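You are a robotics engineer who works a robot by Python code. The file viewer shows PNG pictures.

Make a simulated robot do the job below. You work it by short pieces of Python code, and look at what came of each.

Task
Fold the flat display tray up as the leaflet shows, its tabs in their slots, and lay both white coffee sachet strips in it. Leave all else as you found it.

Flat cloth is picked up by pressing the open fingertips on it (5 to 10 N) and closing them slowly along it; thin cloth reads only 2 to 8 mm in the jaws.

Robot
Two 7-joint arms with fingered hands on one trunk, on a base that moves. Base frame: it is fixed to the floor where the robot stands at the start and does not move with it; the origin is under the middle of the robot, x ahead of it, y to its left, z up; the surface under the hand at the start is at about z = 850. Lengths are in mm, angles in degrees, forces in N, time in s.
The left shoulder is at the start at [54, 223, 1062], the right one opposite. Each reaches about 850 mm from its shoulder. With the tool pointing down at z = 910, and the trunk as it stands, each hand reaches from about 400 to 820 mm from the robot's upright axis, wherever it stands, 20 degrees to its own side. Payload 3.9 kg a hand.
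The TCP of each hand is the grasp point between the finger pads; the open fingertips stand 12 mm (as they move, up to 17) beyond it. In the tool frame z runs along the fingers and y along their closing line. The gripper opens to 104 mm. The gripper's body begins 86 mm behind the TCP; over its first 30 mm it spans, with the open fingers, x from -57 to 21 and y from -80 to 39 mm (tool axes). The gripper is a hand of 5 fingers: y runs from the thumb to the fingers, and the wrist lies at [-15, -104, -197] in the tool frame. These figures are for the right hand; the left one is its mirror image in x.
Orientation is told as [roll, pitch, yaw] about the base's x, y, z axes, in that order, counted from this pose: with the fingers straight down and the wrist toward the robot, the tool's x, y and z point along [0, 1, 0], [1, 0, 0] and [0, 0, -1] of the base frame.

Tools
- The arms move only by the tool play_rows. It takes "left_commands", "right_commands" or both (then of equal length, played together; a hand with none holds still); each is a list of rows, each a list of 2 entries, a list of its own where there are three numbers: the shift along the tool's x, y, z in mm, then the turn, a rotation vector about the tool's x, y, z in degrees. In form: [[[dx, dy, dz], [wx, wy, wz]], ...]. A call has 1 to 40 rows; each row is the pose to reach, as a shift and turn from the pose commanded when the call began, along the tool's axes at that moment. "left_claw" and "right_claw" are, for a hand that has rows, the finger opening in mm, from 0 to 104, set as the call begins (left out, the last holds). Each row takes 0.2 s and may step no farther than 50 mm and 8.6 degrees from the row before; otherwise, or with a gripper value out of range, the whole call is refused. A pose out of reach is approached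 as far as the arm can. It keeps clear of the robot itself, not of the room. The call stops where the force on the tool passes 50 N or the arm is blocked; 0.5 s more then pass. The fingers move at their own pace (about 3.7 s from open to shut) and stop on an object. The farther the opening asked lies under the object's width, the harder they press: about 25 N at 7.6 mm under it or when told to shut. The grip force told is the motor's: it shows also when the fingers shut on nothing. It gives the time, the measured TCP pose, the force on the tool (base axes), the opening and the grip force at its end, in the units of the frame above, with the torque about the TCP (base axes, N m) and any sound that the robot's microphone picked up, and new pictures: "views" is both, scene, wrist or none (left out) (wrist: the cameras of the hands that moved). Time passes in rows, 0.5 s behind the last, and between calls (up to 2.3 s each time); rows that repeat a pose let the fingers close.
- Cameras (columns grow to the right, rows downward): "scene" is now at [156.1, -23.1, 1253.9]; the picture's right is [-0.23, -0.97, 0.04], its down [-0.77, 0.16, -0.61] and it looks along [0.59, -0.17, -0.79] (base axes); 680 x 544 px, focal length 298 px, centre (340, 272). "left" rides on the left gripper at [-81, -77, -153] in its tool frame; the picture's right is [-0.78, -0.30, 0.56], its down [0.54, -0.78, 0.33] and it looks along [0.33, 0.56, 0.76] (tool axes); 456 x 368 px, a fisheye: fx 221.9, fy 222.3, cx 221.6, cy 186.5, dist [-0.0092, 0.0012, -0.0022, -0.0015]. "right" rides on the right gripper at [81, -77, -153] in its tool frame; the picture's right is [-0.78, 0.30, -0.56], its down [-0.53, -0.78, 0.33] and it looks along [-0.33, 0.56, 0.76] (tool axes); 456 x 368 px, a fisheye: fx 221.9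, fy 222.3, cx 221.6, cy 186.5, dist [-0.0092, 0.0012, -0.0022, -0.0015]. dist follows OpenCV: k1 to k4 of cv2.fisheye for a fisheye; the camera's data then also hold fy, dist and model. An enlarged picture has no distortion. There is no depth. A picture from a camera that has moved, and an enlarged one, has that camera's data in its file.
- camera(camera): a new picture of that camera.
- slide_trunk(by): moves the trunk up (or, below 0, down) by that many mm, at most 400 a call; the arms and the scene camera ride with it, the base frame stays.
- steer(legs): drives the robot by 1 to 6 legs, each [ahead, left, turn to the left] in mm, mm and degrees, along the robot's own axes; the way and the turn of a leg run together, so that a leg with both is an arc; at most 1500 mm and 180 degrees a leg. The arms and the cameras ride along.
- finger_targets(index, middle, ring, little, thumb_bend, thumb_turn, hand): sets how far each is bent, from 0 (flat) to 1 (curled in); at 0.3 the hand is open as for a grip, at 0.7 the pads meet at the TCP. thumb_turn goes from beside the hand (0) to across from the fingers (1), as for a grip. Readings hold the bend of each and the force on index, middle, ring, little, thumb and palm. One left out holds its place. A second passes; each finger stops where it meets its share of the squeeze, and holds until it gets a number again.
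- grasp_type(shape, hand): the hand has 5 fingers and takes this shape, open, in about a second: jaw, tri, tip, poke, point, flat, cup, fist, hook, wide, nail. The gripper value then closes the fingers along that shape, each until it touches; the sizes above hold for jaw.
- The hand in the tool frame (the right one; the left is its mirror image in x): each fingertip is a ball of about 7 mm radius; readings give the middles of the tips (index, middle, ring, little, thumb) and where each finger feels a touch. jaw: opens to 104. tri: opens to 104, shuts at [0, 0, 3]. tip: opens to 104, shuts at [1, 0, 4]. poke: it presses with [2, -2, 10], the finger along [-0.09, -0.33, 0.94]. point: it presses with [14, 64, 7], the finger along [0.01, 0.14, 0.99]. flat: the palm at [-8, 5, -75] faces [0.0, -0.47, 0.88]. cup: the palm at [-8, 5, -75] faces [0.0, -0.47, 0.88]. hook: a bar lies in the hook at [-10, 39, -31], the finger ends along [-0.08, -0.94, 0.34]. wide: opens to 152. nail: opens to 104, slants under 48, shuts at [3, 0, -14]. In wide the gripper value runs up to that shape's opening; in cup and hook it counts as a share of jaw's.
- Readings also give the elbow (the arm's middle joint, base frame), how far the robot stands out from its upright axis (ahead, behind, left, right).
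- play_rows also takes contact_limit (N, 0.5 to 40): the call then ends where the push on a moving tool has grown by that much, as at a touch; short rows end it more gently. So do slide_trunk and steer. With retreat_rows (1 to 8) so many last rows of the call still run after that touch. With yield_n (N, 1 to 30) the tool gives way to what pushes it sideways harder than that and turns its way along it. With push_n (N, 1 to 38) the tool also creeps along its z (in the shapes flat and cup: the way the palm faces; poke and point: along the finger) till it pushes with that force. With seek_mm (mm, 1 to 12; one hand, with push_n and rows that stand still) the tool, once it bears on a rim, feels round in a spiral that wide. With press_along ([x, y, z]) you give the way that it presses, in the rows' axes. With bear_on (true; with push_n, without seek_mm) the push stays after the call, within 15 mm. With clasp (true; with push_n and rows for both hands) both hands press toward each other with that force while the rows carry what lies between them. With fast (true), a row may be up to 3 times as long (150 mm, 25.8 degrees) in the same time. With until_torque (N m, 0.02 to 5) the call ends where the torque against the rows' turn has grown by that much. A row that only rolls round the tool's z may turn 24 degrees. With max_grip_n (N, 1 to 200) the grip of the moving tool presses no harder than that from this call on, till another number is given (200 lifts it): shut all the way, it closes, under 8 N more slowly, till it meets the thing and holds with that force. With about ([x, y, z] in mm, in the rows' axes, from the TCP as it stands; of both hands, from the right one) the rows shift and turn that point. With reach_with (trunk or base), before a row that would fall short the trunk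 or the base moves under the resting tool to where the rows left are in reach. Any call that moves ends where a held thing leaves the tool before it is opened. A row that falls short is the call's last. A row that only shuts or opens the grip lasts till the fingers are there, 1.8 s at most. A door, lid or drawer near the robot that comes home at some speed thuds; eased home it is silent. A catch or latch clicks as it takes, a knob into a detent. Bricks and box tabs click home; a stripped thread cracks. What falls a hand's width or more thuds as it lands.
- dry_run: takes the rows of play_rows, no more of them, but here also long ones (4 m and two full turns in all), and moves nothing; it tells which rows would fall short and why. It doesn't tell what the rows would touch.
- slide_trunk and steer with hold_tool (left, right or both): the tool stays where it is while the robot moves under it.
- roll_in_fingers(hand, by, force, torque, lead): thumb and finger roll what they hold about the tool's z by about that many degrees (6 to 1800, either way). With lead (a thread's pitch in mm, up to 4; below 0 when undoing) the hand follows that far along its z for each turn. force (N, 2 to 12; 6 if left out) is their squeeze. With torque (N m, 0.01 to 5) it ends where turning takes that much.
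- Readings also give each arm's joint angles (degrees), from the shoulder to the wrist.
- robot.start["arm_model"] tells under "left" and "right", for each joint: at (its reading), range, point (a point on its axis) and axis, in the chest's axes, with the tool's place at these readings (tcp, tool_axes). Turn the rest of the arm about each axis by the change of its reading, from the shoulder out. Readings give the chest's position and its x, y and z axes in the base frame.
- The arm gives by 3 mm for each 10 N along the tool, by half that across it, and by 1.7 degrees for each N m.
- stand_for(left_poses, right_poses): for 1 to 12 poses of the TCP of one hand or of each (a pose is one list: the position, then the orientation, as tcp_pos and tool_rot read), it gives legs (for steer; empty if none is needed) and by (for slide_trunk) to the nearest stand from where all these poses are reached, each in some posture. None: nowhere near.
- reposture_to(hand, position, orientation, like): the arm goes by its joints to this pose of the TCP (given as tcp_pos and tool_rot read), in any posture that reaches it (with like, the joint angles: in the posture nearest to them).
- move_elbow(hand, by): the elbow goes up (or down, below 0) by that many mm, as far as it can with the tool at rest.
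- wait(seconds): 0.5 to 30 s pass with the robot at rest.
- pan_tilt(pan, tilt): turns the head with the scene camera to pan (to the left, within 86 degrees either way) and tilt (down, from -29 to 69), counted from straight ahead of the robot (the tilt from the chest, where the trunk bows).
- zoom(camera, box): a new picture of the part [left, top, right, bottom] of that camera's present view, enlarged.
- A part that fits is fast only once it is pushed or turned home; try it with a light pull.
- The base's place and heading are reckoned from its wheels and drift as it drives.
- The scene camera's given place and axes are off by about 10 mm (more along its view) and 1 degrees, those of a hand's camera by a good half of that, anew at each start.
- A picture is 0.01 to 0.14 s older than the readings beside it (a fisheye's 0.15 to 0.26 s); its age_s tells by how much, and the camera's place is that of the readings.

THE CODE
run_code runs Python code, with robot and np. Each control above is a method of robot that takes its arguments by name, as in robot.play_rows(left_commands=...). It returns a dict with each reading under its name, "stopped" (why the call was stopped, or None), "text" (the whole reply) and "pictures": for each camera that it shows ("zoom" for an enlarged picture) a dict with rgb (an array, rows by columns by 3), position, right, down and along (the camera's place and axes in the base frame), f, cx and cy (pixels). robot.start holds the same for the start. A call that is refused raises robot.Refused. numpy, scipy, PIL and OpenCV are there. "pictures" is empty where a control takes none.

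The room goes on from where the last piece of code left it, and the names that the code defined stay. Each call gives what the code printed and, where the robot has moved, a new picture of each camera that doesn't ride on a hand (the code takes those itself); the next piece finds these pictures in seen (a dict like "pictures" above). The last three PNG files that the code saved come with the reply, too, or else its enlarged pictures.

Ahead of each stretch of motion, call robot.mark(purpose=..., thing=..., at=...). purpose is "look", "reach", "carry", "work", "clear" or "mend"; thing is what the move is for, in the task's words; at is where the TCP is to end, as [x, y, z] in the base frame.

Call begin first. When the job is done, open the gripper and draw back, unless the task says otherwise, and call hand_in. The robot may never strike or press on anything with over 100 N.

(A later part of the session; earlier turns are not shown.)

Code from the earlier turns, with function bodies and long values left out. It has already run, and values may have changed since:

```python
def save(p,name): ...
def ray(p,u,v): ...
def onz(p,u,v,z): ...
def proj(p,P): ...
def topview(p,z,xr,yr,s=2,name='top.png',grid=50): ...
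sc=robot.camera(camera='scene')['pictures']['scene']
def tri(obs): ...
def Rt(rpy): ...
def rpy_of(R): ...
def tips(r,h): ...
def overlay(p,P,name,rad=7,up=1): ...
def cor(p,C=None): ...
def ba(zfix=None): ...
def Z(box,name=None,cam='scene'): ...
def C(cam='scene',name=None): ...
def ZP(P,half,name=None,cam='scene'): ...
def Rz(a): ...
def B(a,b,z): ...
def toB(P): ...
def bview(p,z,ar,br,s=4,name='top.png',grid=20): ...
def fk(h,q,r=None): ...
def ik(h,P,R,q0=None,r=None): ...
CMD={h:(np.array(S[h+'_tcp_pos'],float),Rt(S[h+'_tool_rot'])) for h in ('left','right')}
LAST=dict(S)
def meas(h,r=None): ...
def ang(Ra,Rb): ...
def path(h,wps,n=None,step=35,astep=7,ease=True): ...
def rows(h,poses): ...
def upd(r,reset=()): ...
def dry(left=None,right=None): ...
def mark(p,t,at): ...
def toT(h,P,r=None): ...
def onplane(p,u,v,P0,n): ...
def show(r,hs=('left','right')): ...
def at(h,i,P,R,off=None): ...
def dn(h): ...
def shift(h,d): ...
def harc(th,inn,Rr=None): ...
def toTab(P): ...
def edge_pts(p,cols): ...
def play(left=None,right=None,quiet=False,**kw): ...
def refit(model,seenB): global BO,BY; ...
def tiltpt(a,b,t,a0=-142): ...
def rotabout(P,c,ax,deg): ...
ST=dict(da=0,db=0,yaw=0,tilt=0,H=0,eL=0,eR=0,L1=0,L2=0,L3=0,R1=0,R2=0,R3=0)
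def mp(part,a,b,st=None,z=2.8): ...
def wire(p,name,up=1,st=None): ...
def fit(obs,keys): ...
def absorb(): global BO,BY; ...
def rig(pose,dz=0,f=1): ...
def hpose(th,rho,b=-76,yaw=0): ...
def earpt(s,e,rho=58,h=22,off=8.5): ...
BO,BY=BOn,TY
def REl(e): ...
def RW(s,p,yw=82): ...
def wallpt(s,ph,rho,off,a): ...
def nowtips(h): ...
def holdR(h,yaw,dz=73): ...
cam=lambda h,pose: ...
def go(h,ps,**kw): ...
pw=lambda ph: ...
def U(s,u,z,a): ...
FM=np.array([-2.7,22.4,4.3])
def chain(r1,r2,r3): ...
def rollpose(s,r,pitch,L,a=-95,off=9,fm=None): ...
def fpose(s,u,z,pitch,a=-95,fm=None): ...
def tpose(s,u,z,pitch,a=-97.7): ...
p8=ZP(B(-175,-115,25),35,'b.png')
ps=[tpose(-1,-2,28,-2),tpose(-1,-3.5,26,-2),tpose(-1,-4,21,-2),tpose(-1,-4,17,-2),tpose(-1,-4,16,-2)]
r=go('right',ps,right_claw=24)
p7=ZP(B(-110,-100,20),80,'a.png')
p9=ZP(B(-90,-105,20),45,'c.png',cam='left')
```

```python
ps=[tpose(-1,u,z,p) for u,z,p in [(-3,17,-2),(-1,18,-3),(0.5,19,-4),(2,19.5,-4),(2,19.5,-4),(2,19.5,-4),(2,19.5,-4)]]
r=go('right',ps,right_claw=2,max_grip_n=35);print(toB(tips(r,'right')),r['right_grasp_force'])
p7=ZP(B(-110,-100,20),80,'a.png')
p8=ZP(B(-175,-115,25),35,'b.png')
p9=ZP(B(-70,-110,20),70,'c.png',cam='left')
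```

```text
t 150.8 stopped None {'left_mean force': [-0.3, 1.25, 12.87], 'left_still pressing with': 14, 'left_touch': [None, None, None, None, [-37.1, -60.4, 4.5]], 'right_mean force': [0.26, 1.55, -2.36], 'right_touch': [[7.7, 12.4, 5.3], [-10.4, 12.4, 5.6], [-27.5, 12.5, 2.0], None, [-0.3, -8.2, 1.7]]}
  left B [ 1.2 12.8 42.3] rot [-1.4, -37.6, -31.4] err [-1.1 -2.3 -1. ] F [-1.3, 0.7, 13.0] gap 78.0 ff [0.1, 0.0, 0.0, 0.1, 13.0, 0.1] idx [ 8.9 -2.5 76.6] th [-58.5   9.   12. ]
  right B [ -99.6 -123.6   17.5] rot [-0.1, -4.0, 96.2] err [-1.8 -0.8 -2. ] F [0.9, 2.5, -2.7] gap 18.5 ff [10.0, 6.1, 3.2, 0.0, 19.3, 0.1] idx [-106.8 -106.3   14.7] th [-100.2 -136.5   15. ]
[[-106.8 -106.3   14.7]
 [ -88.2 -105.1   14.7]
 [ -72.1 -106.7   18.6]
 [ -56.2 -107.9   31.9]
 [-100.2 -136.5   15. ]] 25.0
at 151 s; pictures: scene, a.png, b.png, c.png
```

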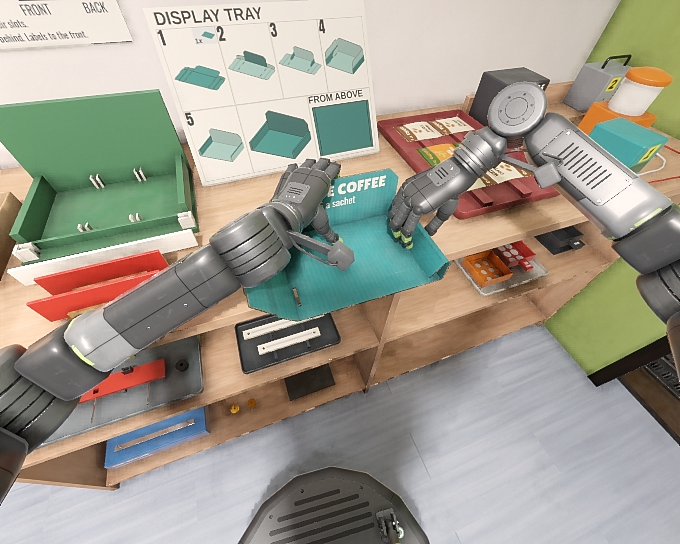

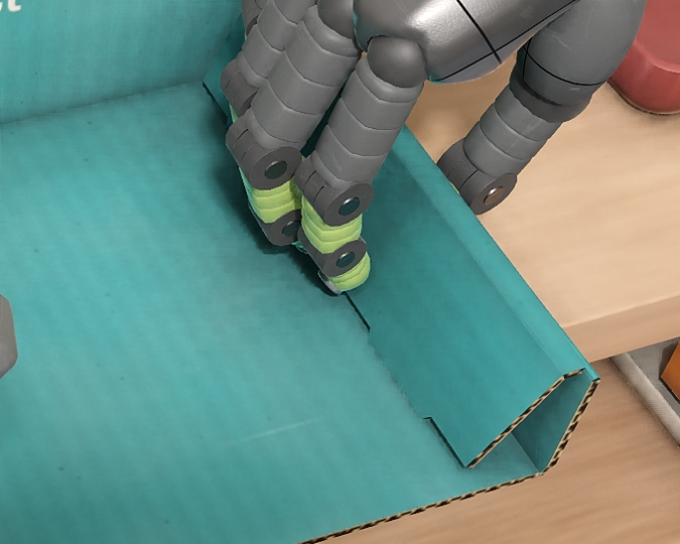

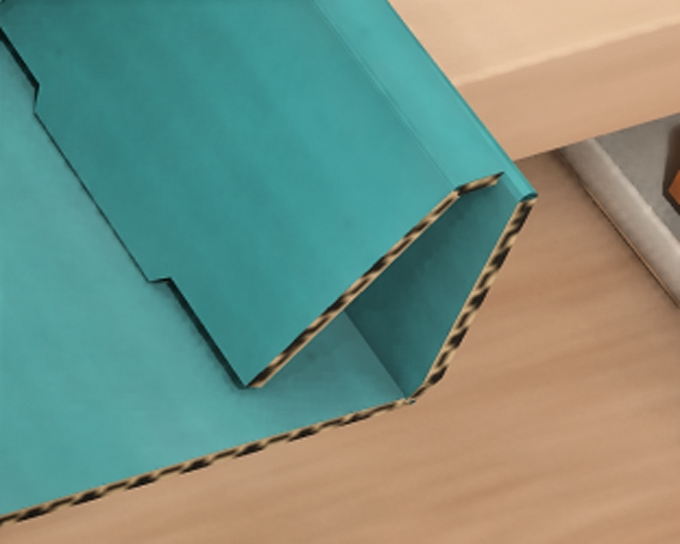

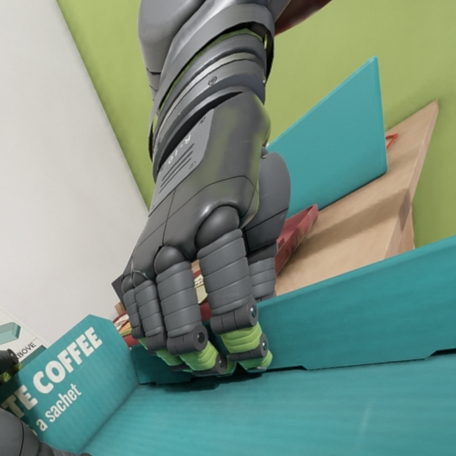

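```python
fit([(p8,(410,399),'base',-181.5,-121,1.4),(p8,(531,200),'out',-182.5,-162.5,1.4),(p8,(457,193),'in',-178.5,-168.5,1.4),(p8,(251,385),'in',-175.5,-208,1.4),(p7,(203,84),'in',-7.5,-208,0)],['da','db','yaw','R1','R2','R3'])
absorb();print(toB(tips(LAST,'right')),toB(meas('right')[0]))
ps=[tpose(-1,u,z,p) for u,z,p in [(-6,18,-2),(-7.5,17,3),(-8,16.5,8),(-8,16.3,12)]]
r=go('right',ps,right_claw=26,max_grip_n=200);print(toB(tips(r,'right')),r['right_grasp_force'])
ps=[tpose(-1,u,z,p) for u,z,p in [(-7,16.3,12),(-5.5,16.5,12),(-4,17,10),(-3,17.5,7),(-2,18,4),(-1,18,1),(-1,18,1),(-1,18,1)]]
r=go('right',ps,right_claw=6);print(toB(tips(r,'right')),r['right_grasp_force'])
p7=ZP(B(-110,-100,20),80,'a.png')
p8=ZP(B(-175,-115,25),35,'b.png')
p9=ZP(B(-70,-110,20),60,'c.png',cam='left')
```

```text
{'da': -0.5, 'db': -8.4, 'yaw': 0.0, 'R1': 88.7, 'R2': 110.9, 'R3': 46.6} [ 0.1  0.4 -0.7 -0.7  0.5 -0.   0.2  0.8 -0.1 -0.5]
[[-106.3  -97.9   14.7]
 [ -87.7  -96.6   14.7]
 [ -71.6  -98.3   18.6]
 [ -55.7  -99.5   31.9]
 [ -99.7 -128.1   15. ]] [ -99.1 -115.2   17.5]
t 152.1 stopped None {'left_still pressing with': 14, 'left_touch': [None, None, None, None, [-38.0, -59.4, 4.9]], 'right_touch': [[9.0, 19.2, 10.1], [-11.0, 16.7, 8.6], None, None, [0.3, -11.5, 0.1]]}
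  left B [ 1.2 21.8 42. ] rot [-1.3, -37.7, -31.2] err [-1.6 -1.8 -1.3] F [0.0, 1.2, 13.3] gap 77.4 ff [0.0, 0.0, 0.0, 0.0, 13.4, 0.0] idx [ 8.9  6.5 76.4] th [-56.8  16.   12.7]
  right B [-100.2 -111.2   18.2] rot [-0.1, 11.9, 96.0] err [-2.6  1.6  1.9] F [0.0, 2.7, 4.6] gap 29.3 ff [4.8, 0.9, 0.0, 0.1, 0.7, 0.0] idx [-107.   -91.7    9.3] th [-100.  -129.6   19.6]
[[-107.   -91.7    9.3]
 [ -88.7  -89.5    9.4]
 [ -73.1  -91.4   13. ]
 [ -57.3  -89.3   26.5]
 [-100.  -129.6   19.6]] 4.3
t 154.3 stopped None {'left_mean force': [0.17, -0.57, 12.8], 'left_still pressing with': 14, 'left_touch': [None, None, None, None, [-39.8, -56.9, 5.0]], 'right_mean force': [0.39, 4.31, 0.15], 'right_touch': [[6.9, 15.7, 6.1], [-11.4, 15.0, 6.5], [-27.1, 13.7, 3.8], None, [-0.8, -7.9, 1.5]]}
  left B [ 2.3 20.9 41. ] rot [-1.6, -37.9, -31.1] err [-0.4 -2.5 -2.3] F [0.7, -1.1, 12.6] gap 76.3 ff [0.1, 0.1, 0.0, 0.0, 13.1, 0.0] idx [10.   5.8 75.5] th [-55.6  14.3  12.8]
  right B [ -97.9 -117.9   18.8] rot [-0.1, 1.0, 96.0] err [-0.4  2.   0.8] F [0.1, 3.7, 0.3] gap 22.2 ff [3.9, 3.0, 1.3, 0.0, 5.1, 0.1] idx [-103.   -99.3   15.2] th [ -98.1 -132.5   17.1]
[[-103.   -99.3   15.2]
 [ -87.   -98.    15.2]
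 [ -70.6  -98.8   18.5]
 [ -55.6 -101.2   31.5]
 [ -98.1 -132.5   17.1]] 11.4
at 154 s; pictures: scene, a.png, b.png, c.png
```

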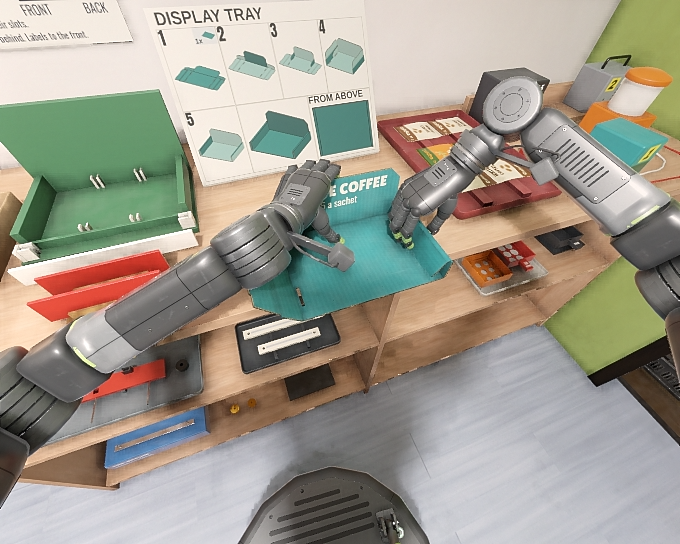

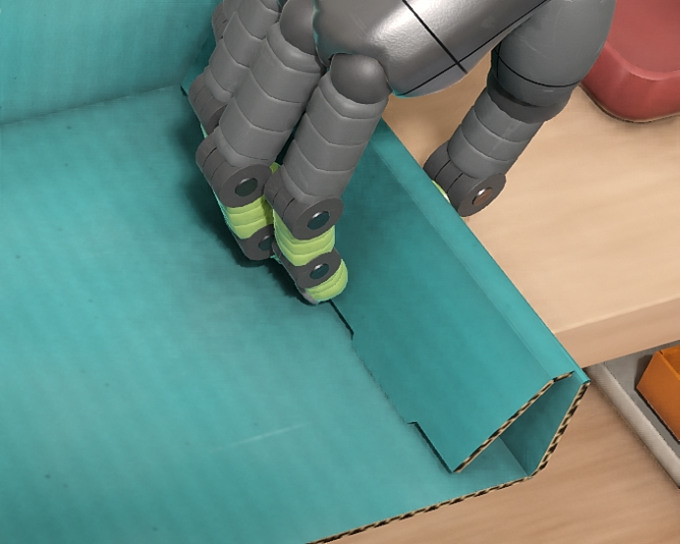

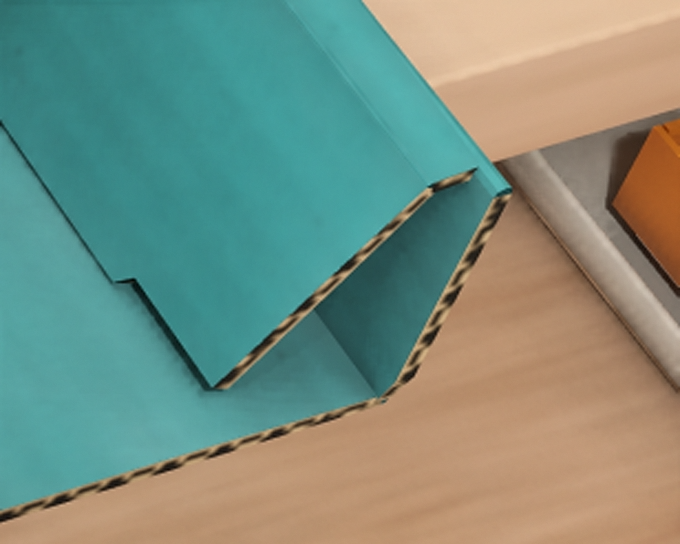

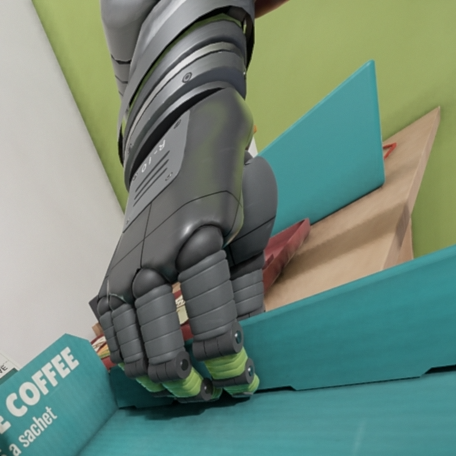

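```python
fit([(p8,(383,397),'base',-181.5,-121,1.4),(p8,(505,197),'out',-182.5,-162.5,1.4),(p8,(431,189),'in',-178.5,-168.5,1.4),(p8,(221,386),'in',-175.5,-208,1.4),(p7,(181,88),'in',-7.5,-208,0)],['da','db','yaw','R1','R2','R3'])
absorb();print(toB(tips(LAST,'right')),toB(meas('right')[0]))
ps=[tpose(-1,u,z,p) for u,z,p in [(-8,18.5,6),(-9,19,12),(-9.3,19.5,17)]]
r=go('right',ps,right_claw=27);print(toB(tips(r,'right')),r['right_grasp_force'])
r=go('right',[ps[-1]]*7,right_claw=0);print(toB(tips(r,'right')),r['right_grasp_force'])
p7=ZP(B(-110,-100,20),80,'a.png')
p8=ZP(B(-175,-115,25),35,'b.png')
p9=ZP(B(-110,-100,8),30,'c.png',cam='left')
```

```text
{'da': -0.6, 'db': -3.0, 'yaw': 0.7, 'R1': 89.2, 'R2': 109.7, 'R3': 47.3} [ 0.1  0.5 -0.7 -0.8  0.4 -0.   0.2  0.7 -0.1 -0.5]
[[-103.6  -95.    15.2]
 [ -87.6  -93.9   15.2]
 [ -71.2  -94.9   18.5]
 [ -56.2  -97.5   31.5]
 [ -99.1 -128.3   17.1]] [ -98.7 -113.7   18.8]
t 155.4 stopped None {'left_still pressing with': 14, 'left_touch': [None, None, None, None, [-40.4, -56.9, 5.0]], 'right_touch': [[8.8, 21.6, 9.3], [-11.6, 17.8, 7.4], None, None, [0.3, -12.1, 0.0]]}
  left B [ 3.2 24.  40.9] rot [-1.6, -37.8, -31.1] err [-0.4 -2.4 -2.4] F [-0.5, 0.6, 13.3] gap 76.2 ff [0.0, 0.1, 0.0, 0.1, 13.5, 0.0] idx [10.7  8.8 75.3] th [-54.7  17.3  13.7]
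  right B [ -99.1 -110.6   21.5] rot [0.0, 17.1, 96.6] err [-1.6  1.   2. ] F [-0.1, 0.7, 3.2] gap 27.1 ff [3.6, 1.1, 0.0, 0.0, 1.4, 0.0] idx [-105.   -89.9   11.8] th [ -99.5 -128.9   24. ]
[[-105.   -89.9   11.8]
 [ -87.9  -91.    11.3]
 [ -72.4  -90.5   15.1]
 [ -57.5  -88.5   28.4]
 [ -99.5 -128.9   24. ]] 0.1
t 157.2 stopped None {'left_mean force': [-0.09, 1.1, 13.57], 'left_still pressing with': 14, 'left_touch': [None, None, None, None, [-40.1, -57.0, 5.2]], 'right_mean force': [0.41, -4.08, 2.59], 'right_touch': [[4.9, 12.2, 5.0], [-11.1, 12.9, 5.2], [-27.6, 11.0, 3.0], None, [0.2, -7.4, 0.7]]}
  left B [ 3.2 23.8 41. ] rot [-1.5, -37.6, -31.2] err [-0.4 -2.6 -2.3] F [0.3, 1.5, 14.6] gap 76.5 ff [0.2, 0.0, 0.0, 0.0, 13.5, 0.0] idx [10.8  8.4 75.4] th [-55.7  17.7  12.9]
  right B [-100.2 -114.4   19.8] rot [0.0, 17.4, 96.5] err [-2.2 -2.9  0.3] F [0.4, -7.1, 2.7] gap 21.6 ff [6.3, 2.9, 1.4, 0.0, 18.2, 0.0] idx [-104.8 -100.1   13.1] th [-100.1 -126.    22.5]
[[-104.8 -100.1   13.1]
 [ -90.2  -98.4   12.6]
 [ -72.8  -98.9   15.7]
 [ -58.5  -92.4   26.6]
 [-100.1 -126.    22.5]] 24.9
at 158 s; pictures: scene, a.png, b.png, c.png
```

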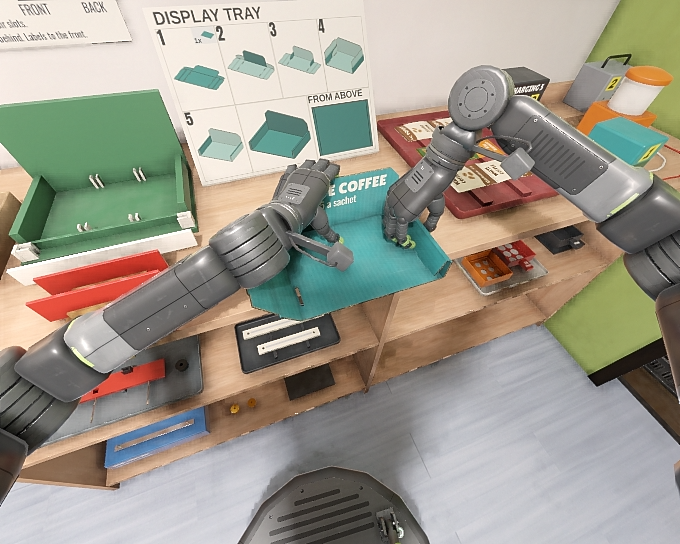

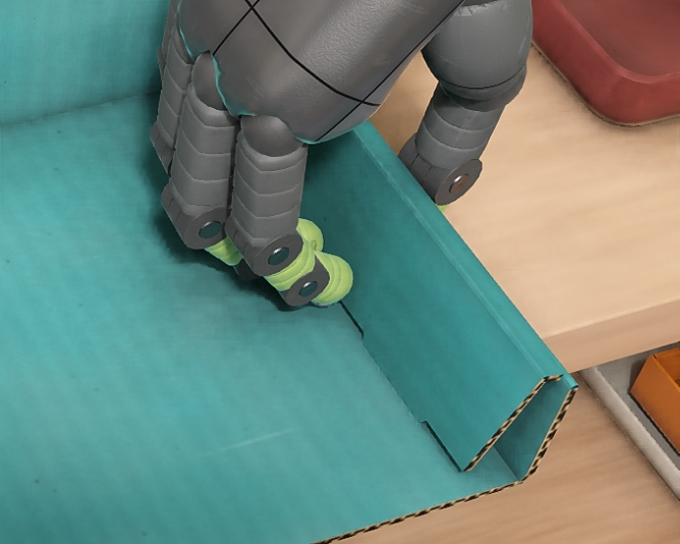

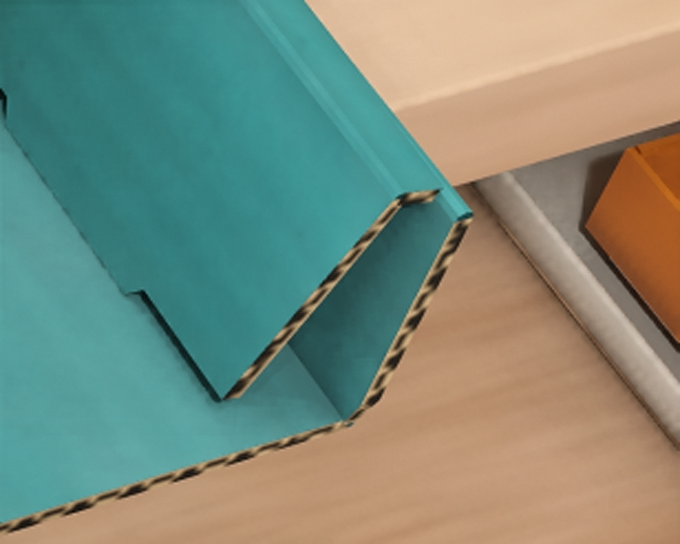

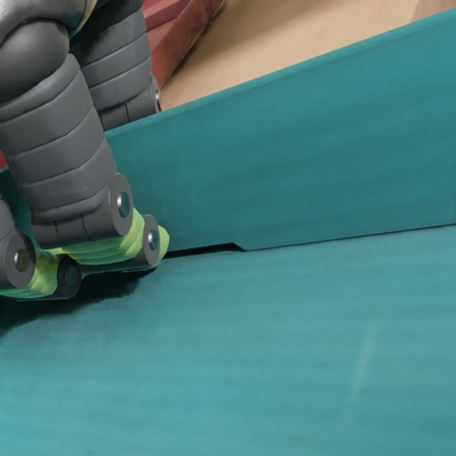

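```python
ps=[tpose(-1,u,z,p) for u,z,p in [(-7.5,20,17),(-5.5,20.3,17),(-3.5,20.5,16.5),(-2,20.7,16),(-1,20.7,15),(-1,20.7,15),(-1,20.7,15)]]
r=go('right',ps,right_claw=0);print(toB(tips(r,'right')),r['right_grasp_force'])
p7=ZP(B(-110,-100,20),80,'a.png')
p8=ZP(B(-175,-115,25),35,'b.png')
p9=ZP(B(-80,-110,15),60,'c.png',cam='left')
```

```text
t 159.2 stopped None {'left_mean force': [-0.32, 0.19, 13.78], 'left_still pressing with': 14, 'left_touch': [None, None, None, None, [-39.4, -56.7, 5.0]], 'right_mean force': [1.34, -0.99, 1.1], 'right_touch': [[6.0, 8.4, 4.5], [-10.6, 10.0, 3.6], [-26.9, 8.6, 0.3], None, [-0.4, -1.1, -1.1]]}
  left B [ 3.3 24.3 41. ] rot [-1.7, -37.7, -31.0] err [-0.3 -2.1 -2.3] F [0.2, -0.3, 14.1] gap 76.6 ff [0.2, 0.0, 0.1, 0.0, 13.8, 0.0] idx [10.9  9.1 75.4] th [-55.5  18.   12.9]
  right B [ -98.9 -120.2   20.3] rot [0.0, 14.9, 96.6] err [-1.2 -0.3 -0.4] F [1.4, -0.8, 0.7] gap 14.0 ff [9.6, 6.0, 1.5, 0.0, 17.8, 0.1] idx [-104.8 -107.8   13.9] th [ -98.9 -126.4   20.8]
[[-104.8 -107.8   13.9]
 [ -88.  -107.8   14.1]
 [ -71.8 -106.3   17.8]
 [ -55.7 -103.6   29.3]
 [ -98.9 -126.4   20.8]] 25.0
at 159 s; pictures: scene, a.png, b.png, c.png
```

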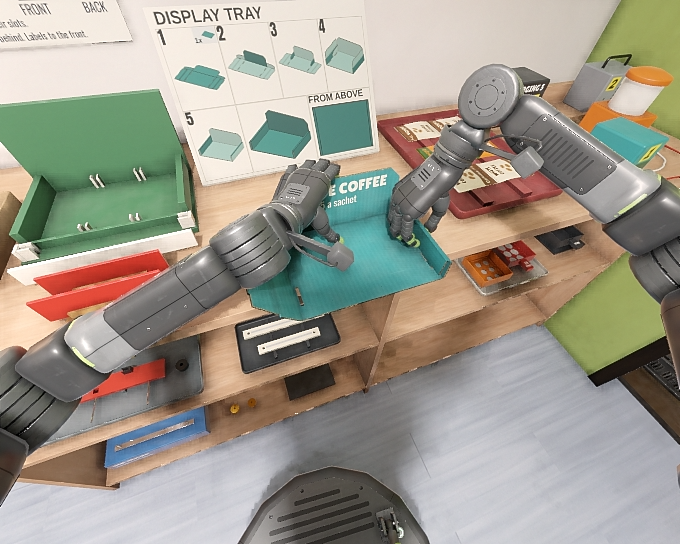

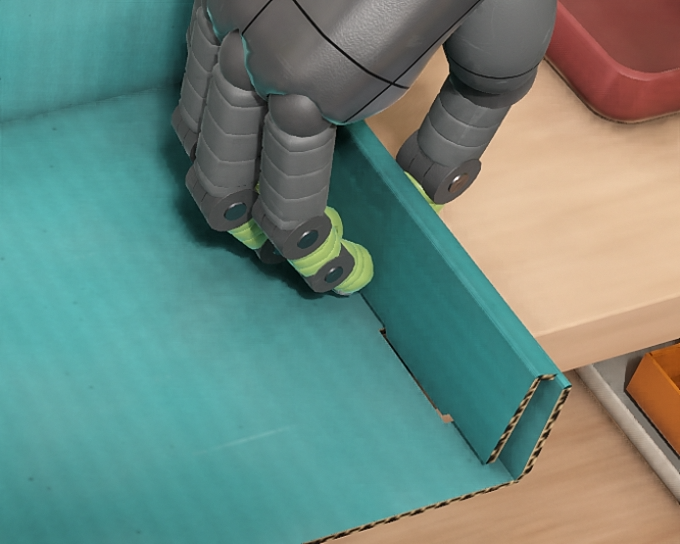

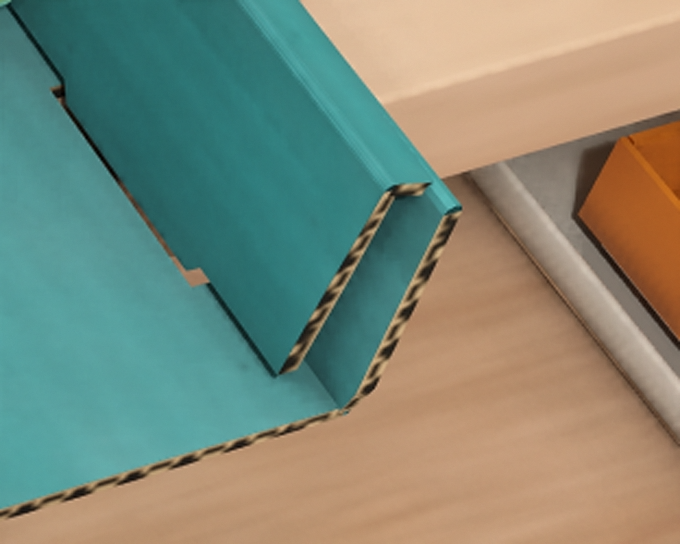

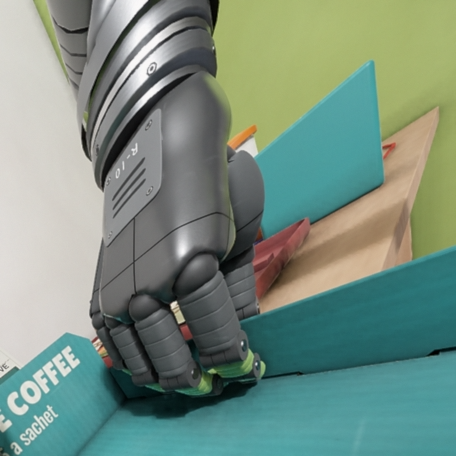

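```python
ps=[tpose(-1,u,z,p) for u,z,p in [(-1.5,20,15),(-2,19,16),(-2.5,18.3,17),(-2.5,18,17),(-2.5,18,17)]]
r=go('right',ps,right_claw=0,max_grip_n=8);print(toB(tips(r,'right')),r['right_grasp_force']);print(r['text'][-400:])
p7=ZP(B(-110,-100,20),80,'a.png')
p8=ZP(B(-175,-115,25),35,'b.png')
p9=ZP(B(-80,-110,15),60,'c.png',cam='left')
```

```text
t 160.4 stopped None {'left_still pressing with': 14, 'left_touch': [None, None, None, None, [-40.4, -57.1, 4.7]], 'right_touch': [[6.1, 7.8, 3.7], [-11.0, 7.8, 5.5], None, None, [0.1, -3.2, 0.4]], 'heard': 'click, click'}
  left B [ 3.2 24.2 41. ] rot [-1.6, -37.5, -31.1] err [-0.4 -2.2 -2.3] F [0.5, 0.7, 13.3] gap 76.5 ff [0.3, 0.1, 0.1, 0.0, 13.6, 0.0] idx [10.9  8.9 75.3] th [-55.3  17.9  12.8]
  right B [ -99.  -118.    18.7] rot [0.1, 17.0, 96.8] err [-1.4  0.3  0.7] F [-0.9, -0.1, 4.0] gap 13.3 ff [2.7, 1.4, 0.2, 0.0, 4.8, 0.0] idx [-105.  -106.3   12.6] th [ -98.  -127.2   19.7]
[[-105.  -106.3   12.6]
 [ -88.2 -105.8   12. ]
 [ -72.5 -104.7   14.1]
 [ -56.4 -101.8   26.5]
 [ -98.  -127.2   19.7]] 8.4
ht_elbow: [270.3, -460.3, 1004.4]
right joints allow a turn about the tool's z of: [210.0, -130.0]
trunk travel left (down, up): [-186.0, 206.0]
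robot x, y, heading: [-2.0, 1.5, 0.1]
stands out: [630.0, 421.0, 356.0, 540.0]
chest position: [14.7, -0.1, 1068.8]
chest axes: [[0.9884, 0.0001, -0.1519], [0.0001, 1.0, 0.0008], [0.1519, -0.0008, 0.9884]]
head pan, tilt: [-13.6, 43.6]
heard: click, click
at 160 s; pictures: scene, a.png, b.png, c.png
```

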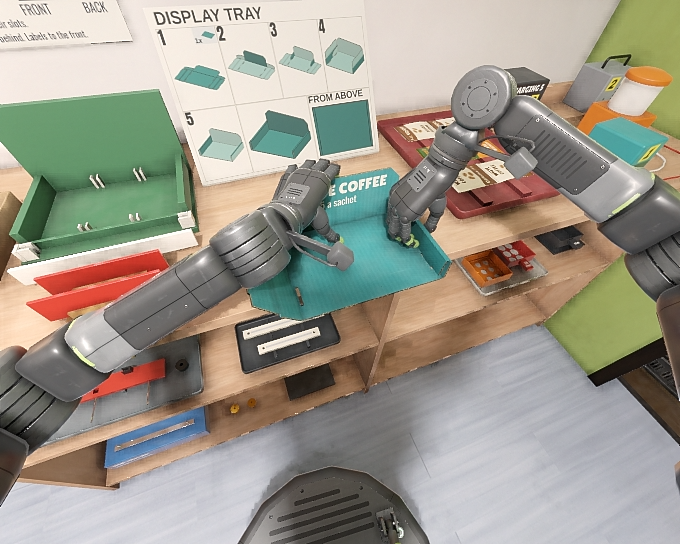

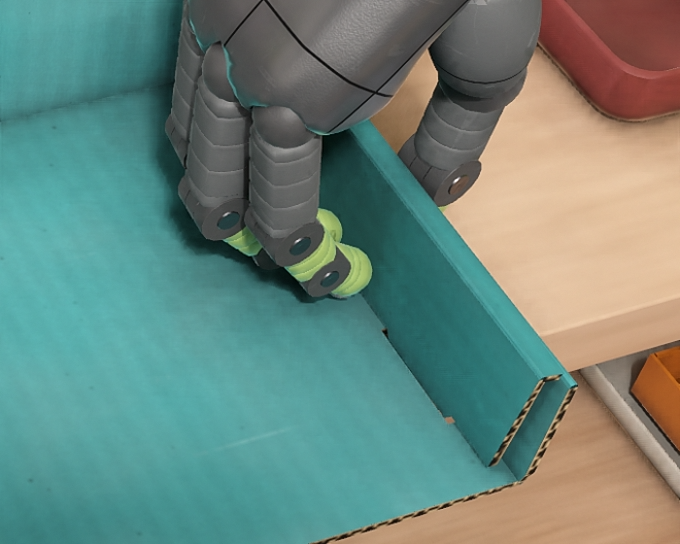

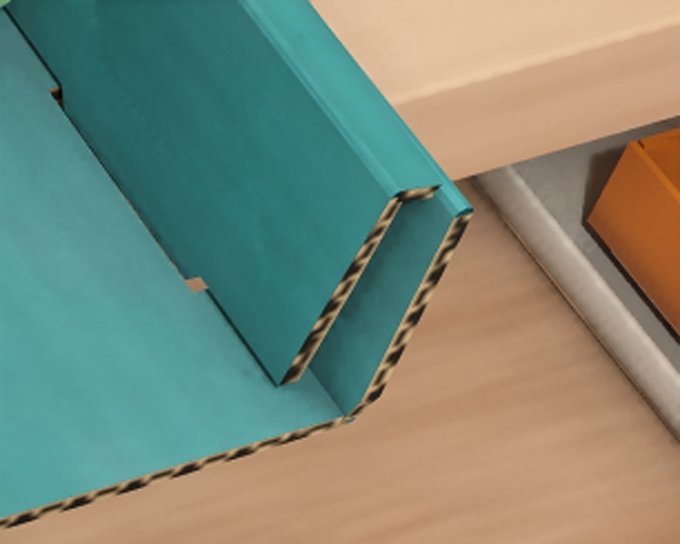

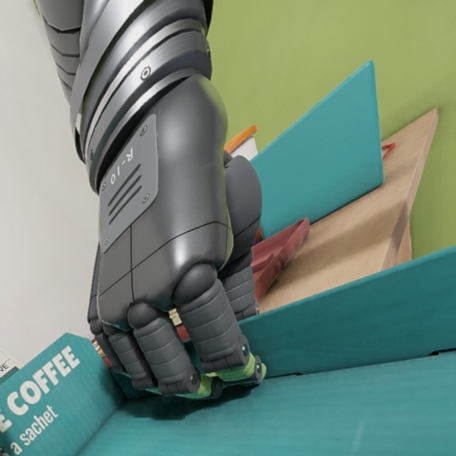

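```python
ST.update(R1=90,R2=90,R3=90)
fit([(p8,(348,418),'base',-181.5,-121,1.4),(p8,(465,216),'out',-182.5,-162.5,1.4),(p8,(397,197),'in',-178.5,-168.5,1.4),(p8,(286,382),'in',-175.5,-208,1.4),(p8,(50,89),'base',-121,-112.5),(p8,(191,291),'base',-157.5,-112.5)],['da','db','yaw','R1','R2','R3'])
ST.update(da=0,db=0,yaw=0)
print('box',toB(onz(cor(sc),22,200,930)),toB(onz(cor(sc),0,255,930)),toB(onz(cor(sc),0,278,850)))
ps=[tpose(-1,u,z,p) for u,z,p in [(-3,20,15),(-4,20.5,12),(-6.5,21,10),(-9,21,8),(-12,21,7),(-15,21,7),(-18,21.5,7),(-21,22,7),(-24,22,7),(-26.5,21.5,7)]]
mark('work','display tray (hold the floor down)',ps[-1][0])
r=go('right',ps,right_claw=64,max_grip_n=200)
r=play(right=[CMD['right']]*4,push_n=12,press_along=dn('right'),bear_on=True)
p9=ZP(B(-80,-110,15),70,'c.png',cam='left')
CMD['left']=(meas('left')[0]+[0,0,-3],meas('left')[1])
w=[shift('left',(4,0,12)),shift('left',(6,5,50)),(B(-45,90,140),Rt([0,-32,BY-58]))]
mark('reach','display tray left side wall',B(-96,223,43))
r=go('left',path('left',w,step=25))
r=upd(robot.grasp_type(shape='jaw',hand='left'),['left'])
p7=ZP(B(-80,0,30),170);wire(p7,'a.png');save(p7,'b.png')
```

```text
{'da': 0.9, 'db': -0.3, 'yaw': -0.5, 'R1': 89.6, 'R2': 86.2, 'R3': 93.9} [-0.   0.4 -0.5 -0.7  0.3 -0.2  0.1  0.4  0.   0.1  0.2 -0.1]
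box [128.5 485.3  80. ] [  4.7 482.2  80. ] [ 52.7 551.3   0. ]
t 163.0 stopped None {'left_still pressing with': 14, 'left_touch': [None, None, None, None, [-41.0, -56.2, 5.6]]}
  left B [ 3.3 24.1 41.1] rot [-1.7, -37.7, -31.0] err [-0.3 -2.3 -2.2] F [0.5, 1.0, 13.4] gap 76.6 ff [0.3, 0.0, 0.0, 0.1, 13.6, 0.0] idx [10.9  8.9 75.5] th [-55.1  17.7  12.8]
  right B [-99.3 -95.5  21.9] rot [-0.1, 7.2, 96.9] err [-1.4 -1.2  0.4] F [0.9, -1.1, 0.7] gap 63.3 ff [0.0, 0.0, 0.0, 0.1, 0.0, 0.0] idx [-105.8  -57.5   13.4] th [ -99.5 -135.5   23.8]
t 163.9 stopped None {'left_mean force': [0.49, 0.68, 13.07], 'left_still pressing with': 14, 'left_touch': [[-11.9, 30.2, -19.9], None, None, None, [-40.4, -56.3, 5.5]], 'right_mean force': [-0.07, -0.35, 7.41], 'right_still pressing with': 12, 'right_touch': [[9.5, 41.0, 11.0], [-7.1, 36.5, 12.0], None, None, None]}
  left B [ 3.  24.3 41. ] rot [-1.5, -37.7, -31.1] err [-0.6 -2.1 -2.3] F [1.2, 0.1, 14.4] gap 76.3 ff [0.5, 0.0, 0.0, 0.1, 13.7, 0.0] idx [10.6  9.  75.4] th [-54.9  17.5  13.1]
  right B [-98.9 -92.4  19.3] rot [-0.3, 6.2, 96.9] err [-1.4  2.   3. ] F [0.0, -0.5, 11.9] gap 62.1 ff [9.9, 1.2, 0.0, 0.0, 0.0, 0.0] idx [-104.4  -54.6   12.1] th [ -99.1 -132.4   20.5]
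t 164.7 stopped stopped in row 3 (left hand): the held thing left the tool; the commanded pose is now the measured one {'right_still pressing with': 12, 'right_touch': [[9.5, 40.9, 11.5], [-8.4, 39.6, 12.0], None, None, None]}
  left B [10.1 28.  76.4] rot [0.0, -37.8, -32.4] err [0. 0. 0.] F [0.9, 0.4, 0.3] gap 84.0 ff [0.1, 0.0, 0.0, 0.1, 0.0, 0.0] idx [ 17.1  12.1 110.7] th [-54.8  26.7  44.2]
  right B [-98.5 -92.7  19.1] rot [-0.3, 6.1, 97.0] err [-1.   1.7  2.8] F [-0.6, -0.9, 11.8] gap 62.5 ff [6.6, 4.9, 0.0, 0.0, 0.0, 0.0] idx [-104.8  -54.    11.3] th [ -98.7 -132.7   20.3]
t 166.3 stopped None {'right_still pressing with': 12, 'right_touch': [[8.7, 42.3, 11.0], [-8.2, 38.0, 11.8], None, None, None]}
  left B [-47.2  91.7 141.2] rot [0.0, -32.0, -51.1] err [-2.4  1.4  1.2] F [-0.1, -0.4, 0.0] gap 84.0 ff [0.0, 0.0, 0.0, 0.1, 0.0, 0.1] idx [-43.9  71.6 173.7] th [-110.7  113.8  114.1]
  right B [-98.5 -92.3  19.1] rot [-0.4, 6.0, 96.9] err [-1.   2.1  2.8] F [-1.8, -0.4, 12.6] gap 62.5 ff [5.7, 6.8, 0.1, 0.0, 0.0, 0.1] idx [-104.7  -53.6   11.4] th [ -98.7 -132.3   20.2]
at 168 s; pictures: scene, c.png, a.png, b.png
```

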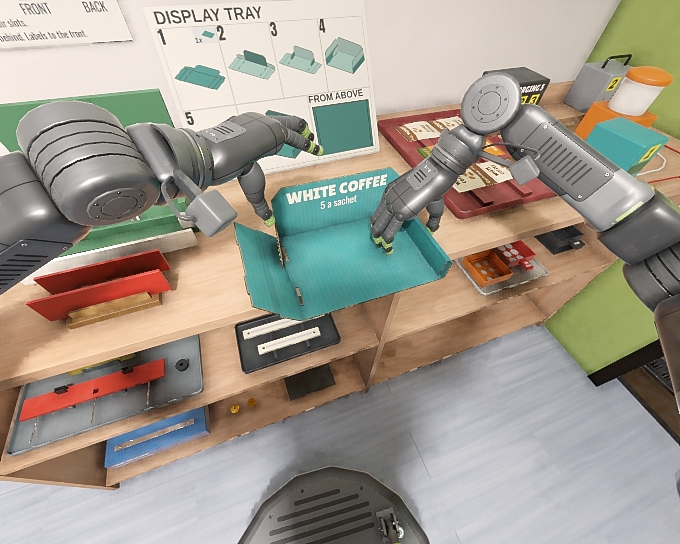

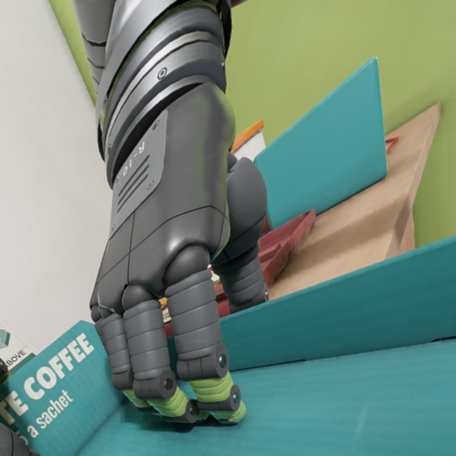

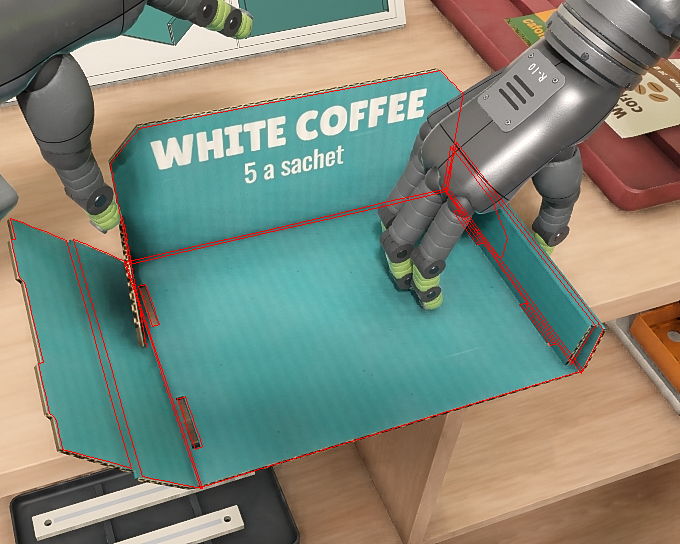

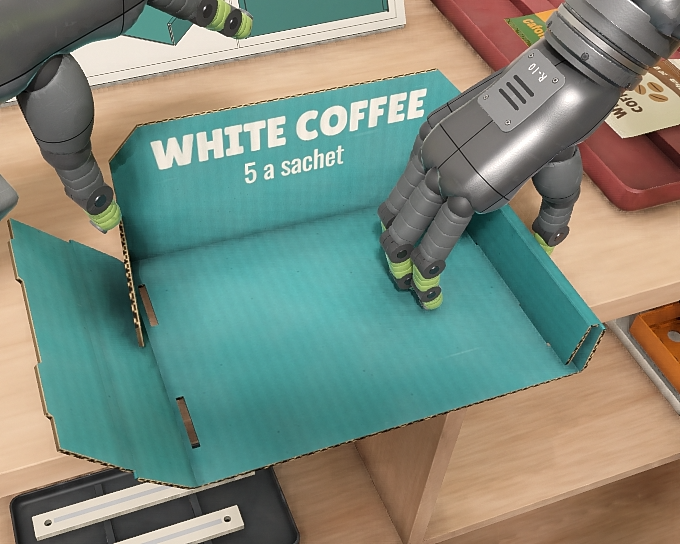

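```python
fit([(p7,(139,286),'base',-25.5,117),(p7,(193,449),'base',-157.5,117),(p7,(580,372),'base',-181.5,-121,1.4),(p7,(438,71),'hdr',98.5,-98),(p7,(140,127),'hdr',98.5,98),(p7,(11,220),'in',-7.5,208),(p7,(62,449),'in',-175.5,208),(p7,(139,474),'out',-182.5,162.5),(p7,(143,346),'ear',5,203,1.4)],['da','db','yaw','H','L1','L2','eL'])
absorb()
FML=FM*[-1,1,1]
w=[(B(-88,185,122),RW(1,-34,80)),(B(-97,222,85),RW(1,-37,88)),at('left',0,U(1,83,66,-95),RW(1,-38,90),FML),at('left',0,U(1,80,55,-95),RW(1,-38,90),FML)]
pl=path('left',w,step=16);print(len(pl));dry(left=pl)
mark('reach','display tray left side wall',pl[-1][0])
r=go('left',pl,left_claw=30);print(toB(tips(r,'left')),r['left_fingertips'],toB(mp('in',-95,208)))
p7=ZP(B(-90,150,30),120);wire(p7,'a.png')
p9=ZP(B(-80,130,30),100,cam='right');wire(p9,'c.png')
```

```text
{'da': -0.0, 'db': 0.1, 'yaw': -0.1, 'H': 86.5, 'L1': 44.8, 'L2': -0.1, 'eL': 83.9} [-0.5 -0.4  0.4 -0.2  1.   0.1  1.1 -0.8 -1.2 -0.2 -1.  -1.3 -0.6 -0.1  0.9  1.1  0.1  0.5]
14
every row is in reach
left fingertips at the last pose, as now bent (base frame): [[459.0, 25.0, 928.0], [476.0, 26.0, 927.0], [492.0, 30.0, 931.0], [505.0, 46.0, 943.0], [454.0, 119.0, 857.0]]
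t 173.6 stopped None {'right_still pressing with': 12, 'right_touch': [[10.0, 42.0, 12.3], [-7.6, 38.6, 11.8], None, None, None]}
  left B [-98.1 220.4  43.3] rot [-0.1, -37.9, -83.2] err [-0.3 -0.9 -1.3] F [0.6, 0.4, -0.3] gap 29.4 ff [0.0, 0.1, 0.1, 0.0, 0.1, 0.1] idx [-104.3  200.3   53.6] th [-97.9 236.   26.5]
  right B [-98.7 -92.7  19.3] rot [-0.3, 6.0, 97.1] err [-1.4  2.   3. ] F [-2.9, -0.8, 12.8] gap 63.0 ff [5.7, 6.6, 0.1, 0.1, 0.0, 0.1] idx [-105.1  -54.    11.6] th [ -98.7 -132.7   20.4]
[[-104.3  200.3   53.6]
 [ -86.8  200.9   53.9]
 [ -69.2  202.1   57.3]
 [ -55.5  209.4   67.8]
 [ -97.9  236.    26.5]] [[-6.3, 22.2, 4.2], [11.2, 21.9, 3.6], [28.8, 23.1, 0.2], [42.5, 23.8, -12.6], [0.2, -22.6, 3.7]] [-95.  181.8  63.7]
at 174 s; pictures: scene, a.png, c.png
```

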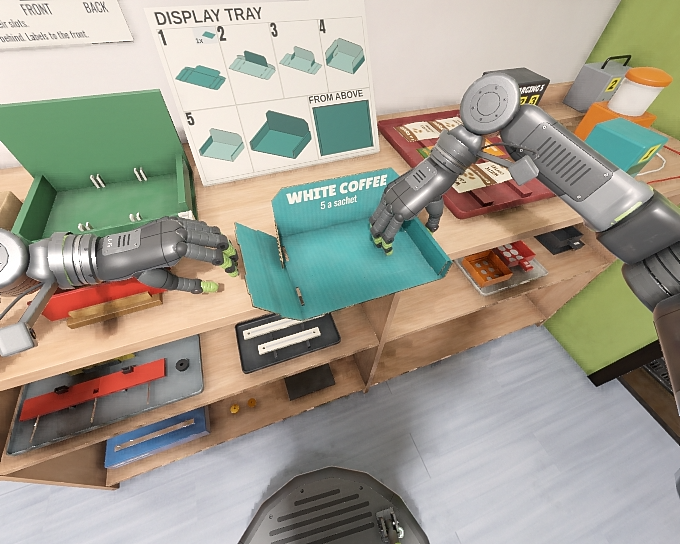

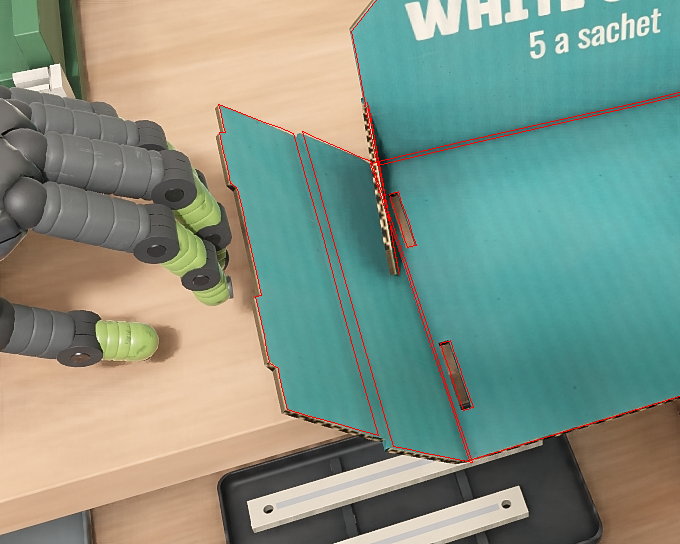

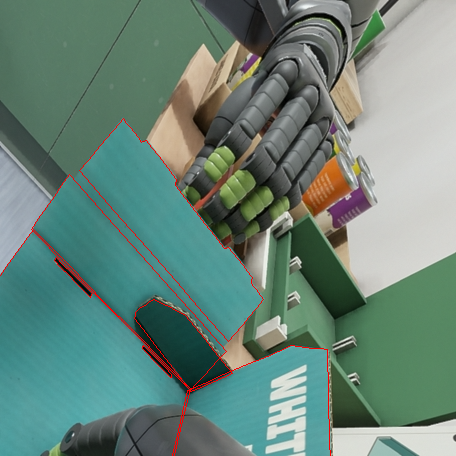

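```python
CMD['left']=(CMD['left'][0]+[0,-0.5,-1.0],CMD['left'][1])
SEQL=[((45,0,0),-38,7),((49,3,3),-36,7),((56,5,5),-32,7),((65,6,6),-27,7),((76,7,6),-22,7),((86,8,7),-17,7),((90,15,10),-13,7),((90.5,27,14),-10,8),((90.5,40,18),-8,9),((90,48,21),-7,10),((89,54,25),-7,10),((87.5,60,29),-7,10.5),((86,63,31),-7,11)]
ps=[rollpose(1,*q) for q in SEQL]
mark('work','display tray left side wall (roll over)',ps[-1][0])
r=go('left',ps);print(toB(tips(r,'left')))
ST.update(L1=88,L2=60,L3=30,eL=90)
p7=ZP(B(-90,90,30),110);wire(p7,'a.png')
p8=ZP(B(-175,110,30),40,'b.png')
p9=ZP(B(-70,110,30),80,cam='right');wire(p9,'c.png',2)
```

```text
t 176.7 stopped None {'left_touch': [None, [7.9, 23.4, 13.1], None, None, None], 'right_still pressing with': 12, 'right_touch': [[9.5, 41.8, 12.1], [-8.4, 39.8, 11.9], None, None, None]}
  left B [-96.4 111.5  57.2] rot [0.2, -7.2, -83.2] err [ 1.5 -1.4  0.8] F [-0.4, 0.1, 4.4] gap 29.5 ff [0.2, 3.6, 0.0, 0.0, 0.0, 0.1] idx [-102.1   86.7   55.9] th [-96.2 133.4  50.7]
  right B [-98.8 -94.1  18.3] rot [-0.3, 5.9, 96.9] err [-1.4  0.5  2. ] F [-1.4, -0.4, 12.3] gap 64.4 ff [8.9, 3.3, 0.1, 0.1, 0.1, 0.0] idx [-105.1  -55.4   10.6] th [ -99.  -134.2   19.3]
[[-102.1   86.7   55.9]
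 [ -85.4   86.    55.3]
 [ -67.5   88.6   60. ]
 [ -53.9   89.5   72.8]
 [ -96.2  133.4   50.7]]
at 177 s; pictures: scene, a.png, b.png, c.png
```

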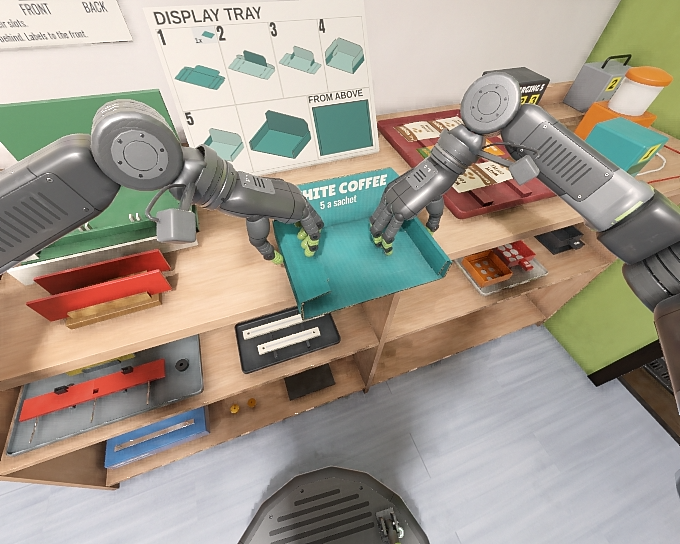

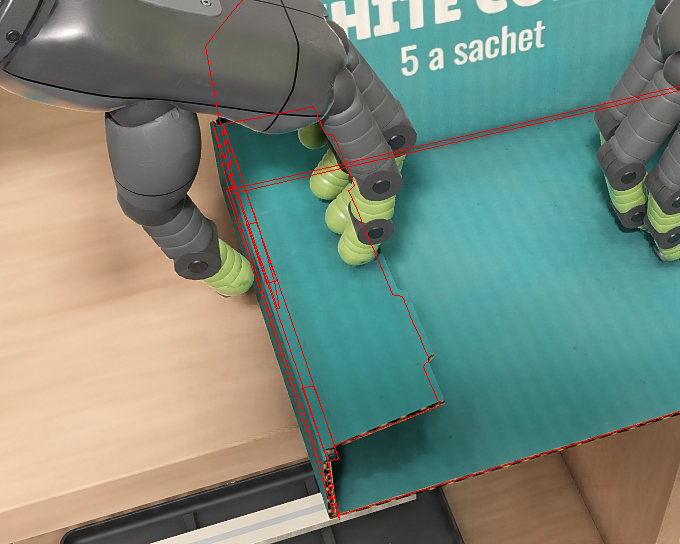

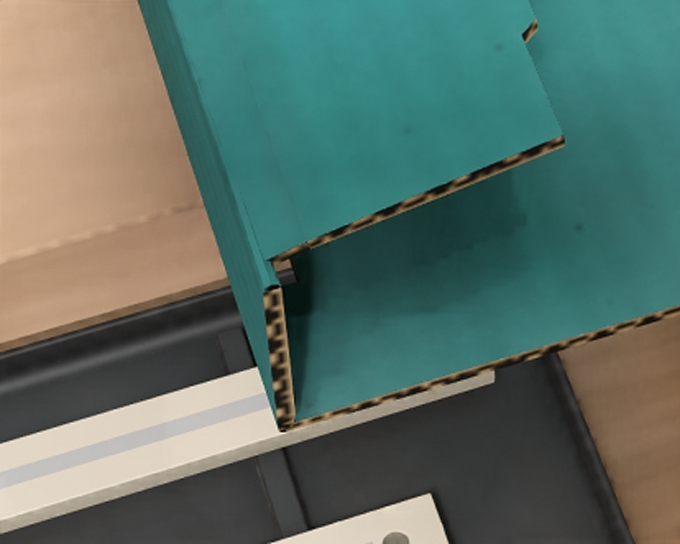

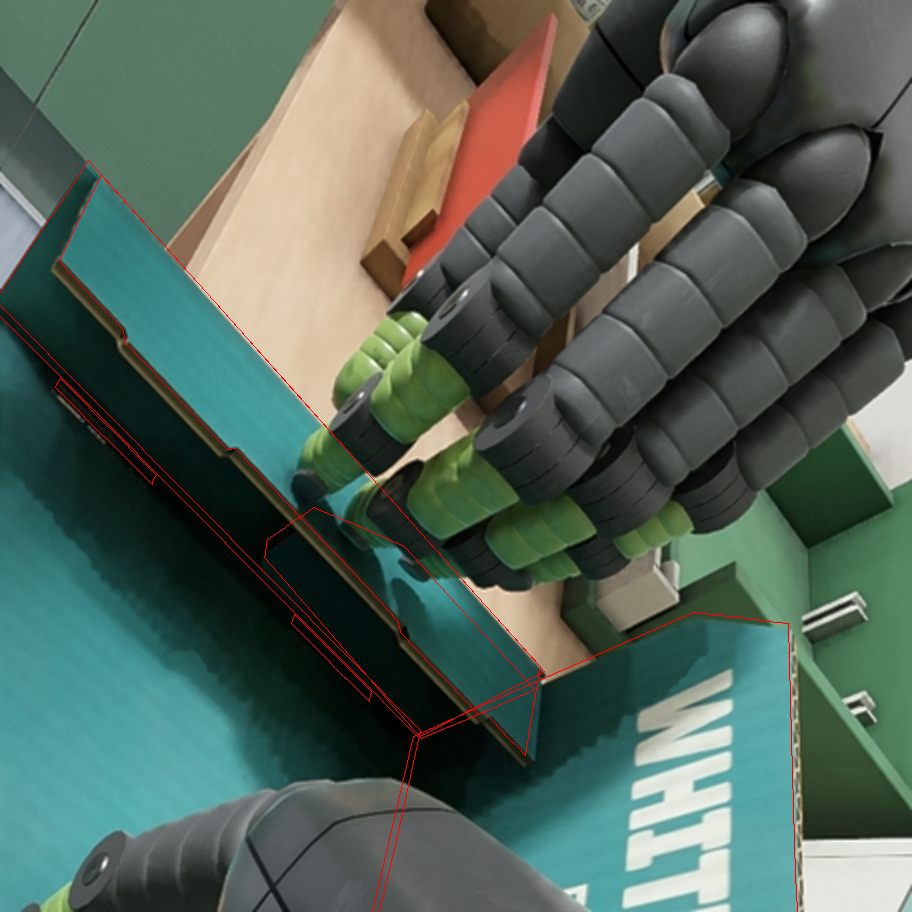

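```python
def bright(p,g=0.45):
    q=dict(p);q['rgb']=(255*(p['rgb']/255.)**g).astype(np.uint8);return q
fit([(p8,(287,427),'base',-181.5,121,1.4),(p8,(273,290),'out',-182.5,162.5,1.4),(p8,(564,141),'in',-175.5,208,1.4),(p7,(213,124),'out',-.5,162.5,0),(p8,(679,311),'base',-181.5,64,1.4)][:4],['da','db','L1','L2'])
p9=ZP(B(-65,115,20),45,cam='right');wire(bright(p9),'c.png',2)
```

```text
{'da': -0.1, 'db': 0.6, 'L1': 91.5, 'L2': 56.2} [ 0.2  0.8  0.7 -0.5  0.2 -0.  -1.2 -0.5]
at 177 s; pictures: c.png
```

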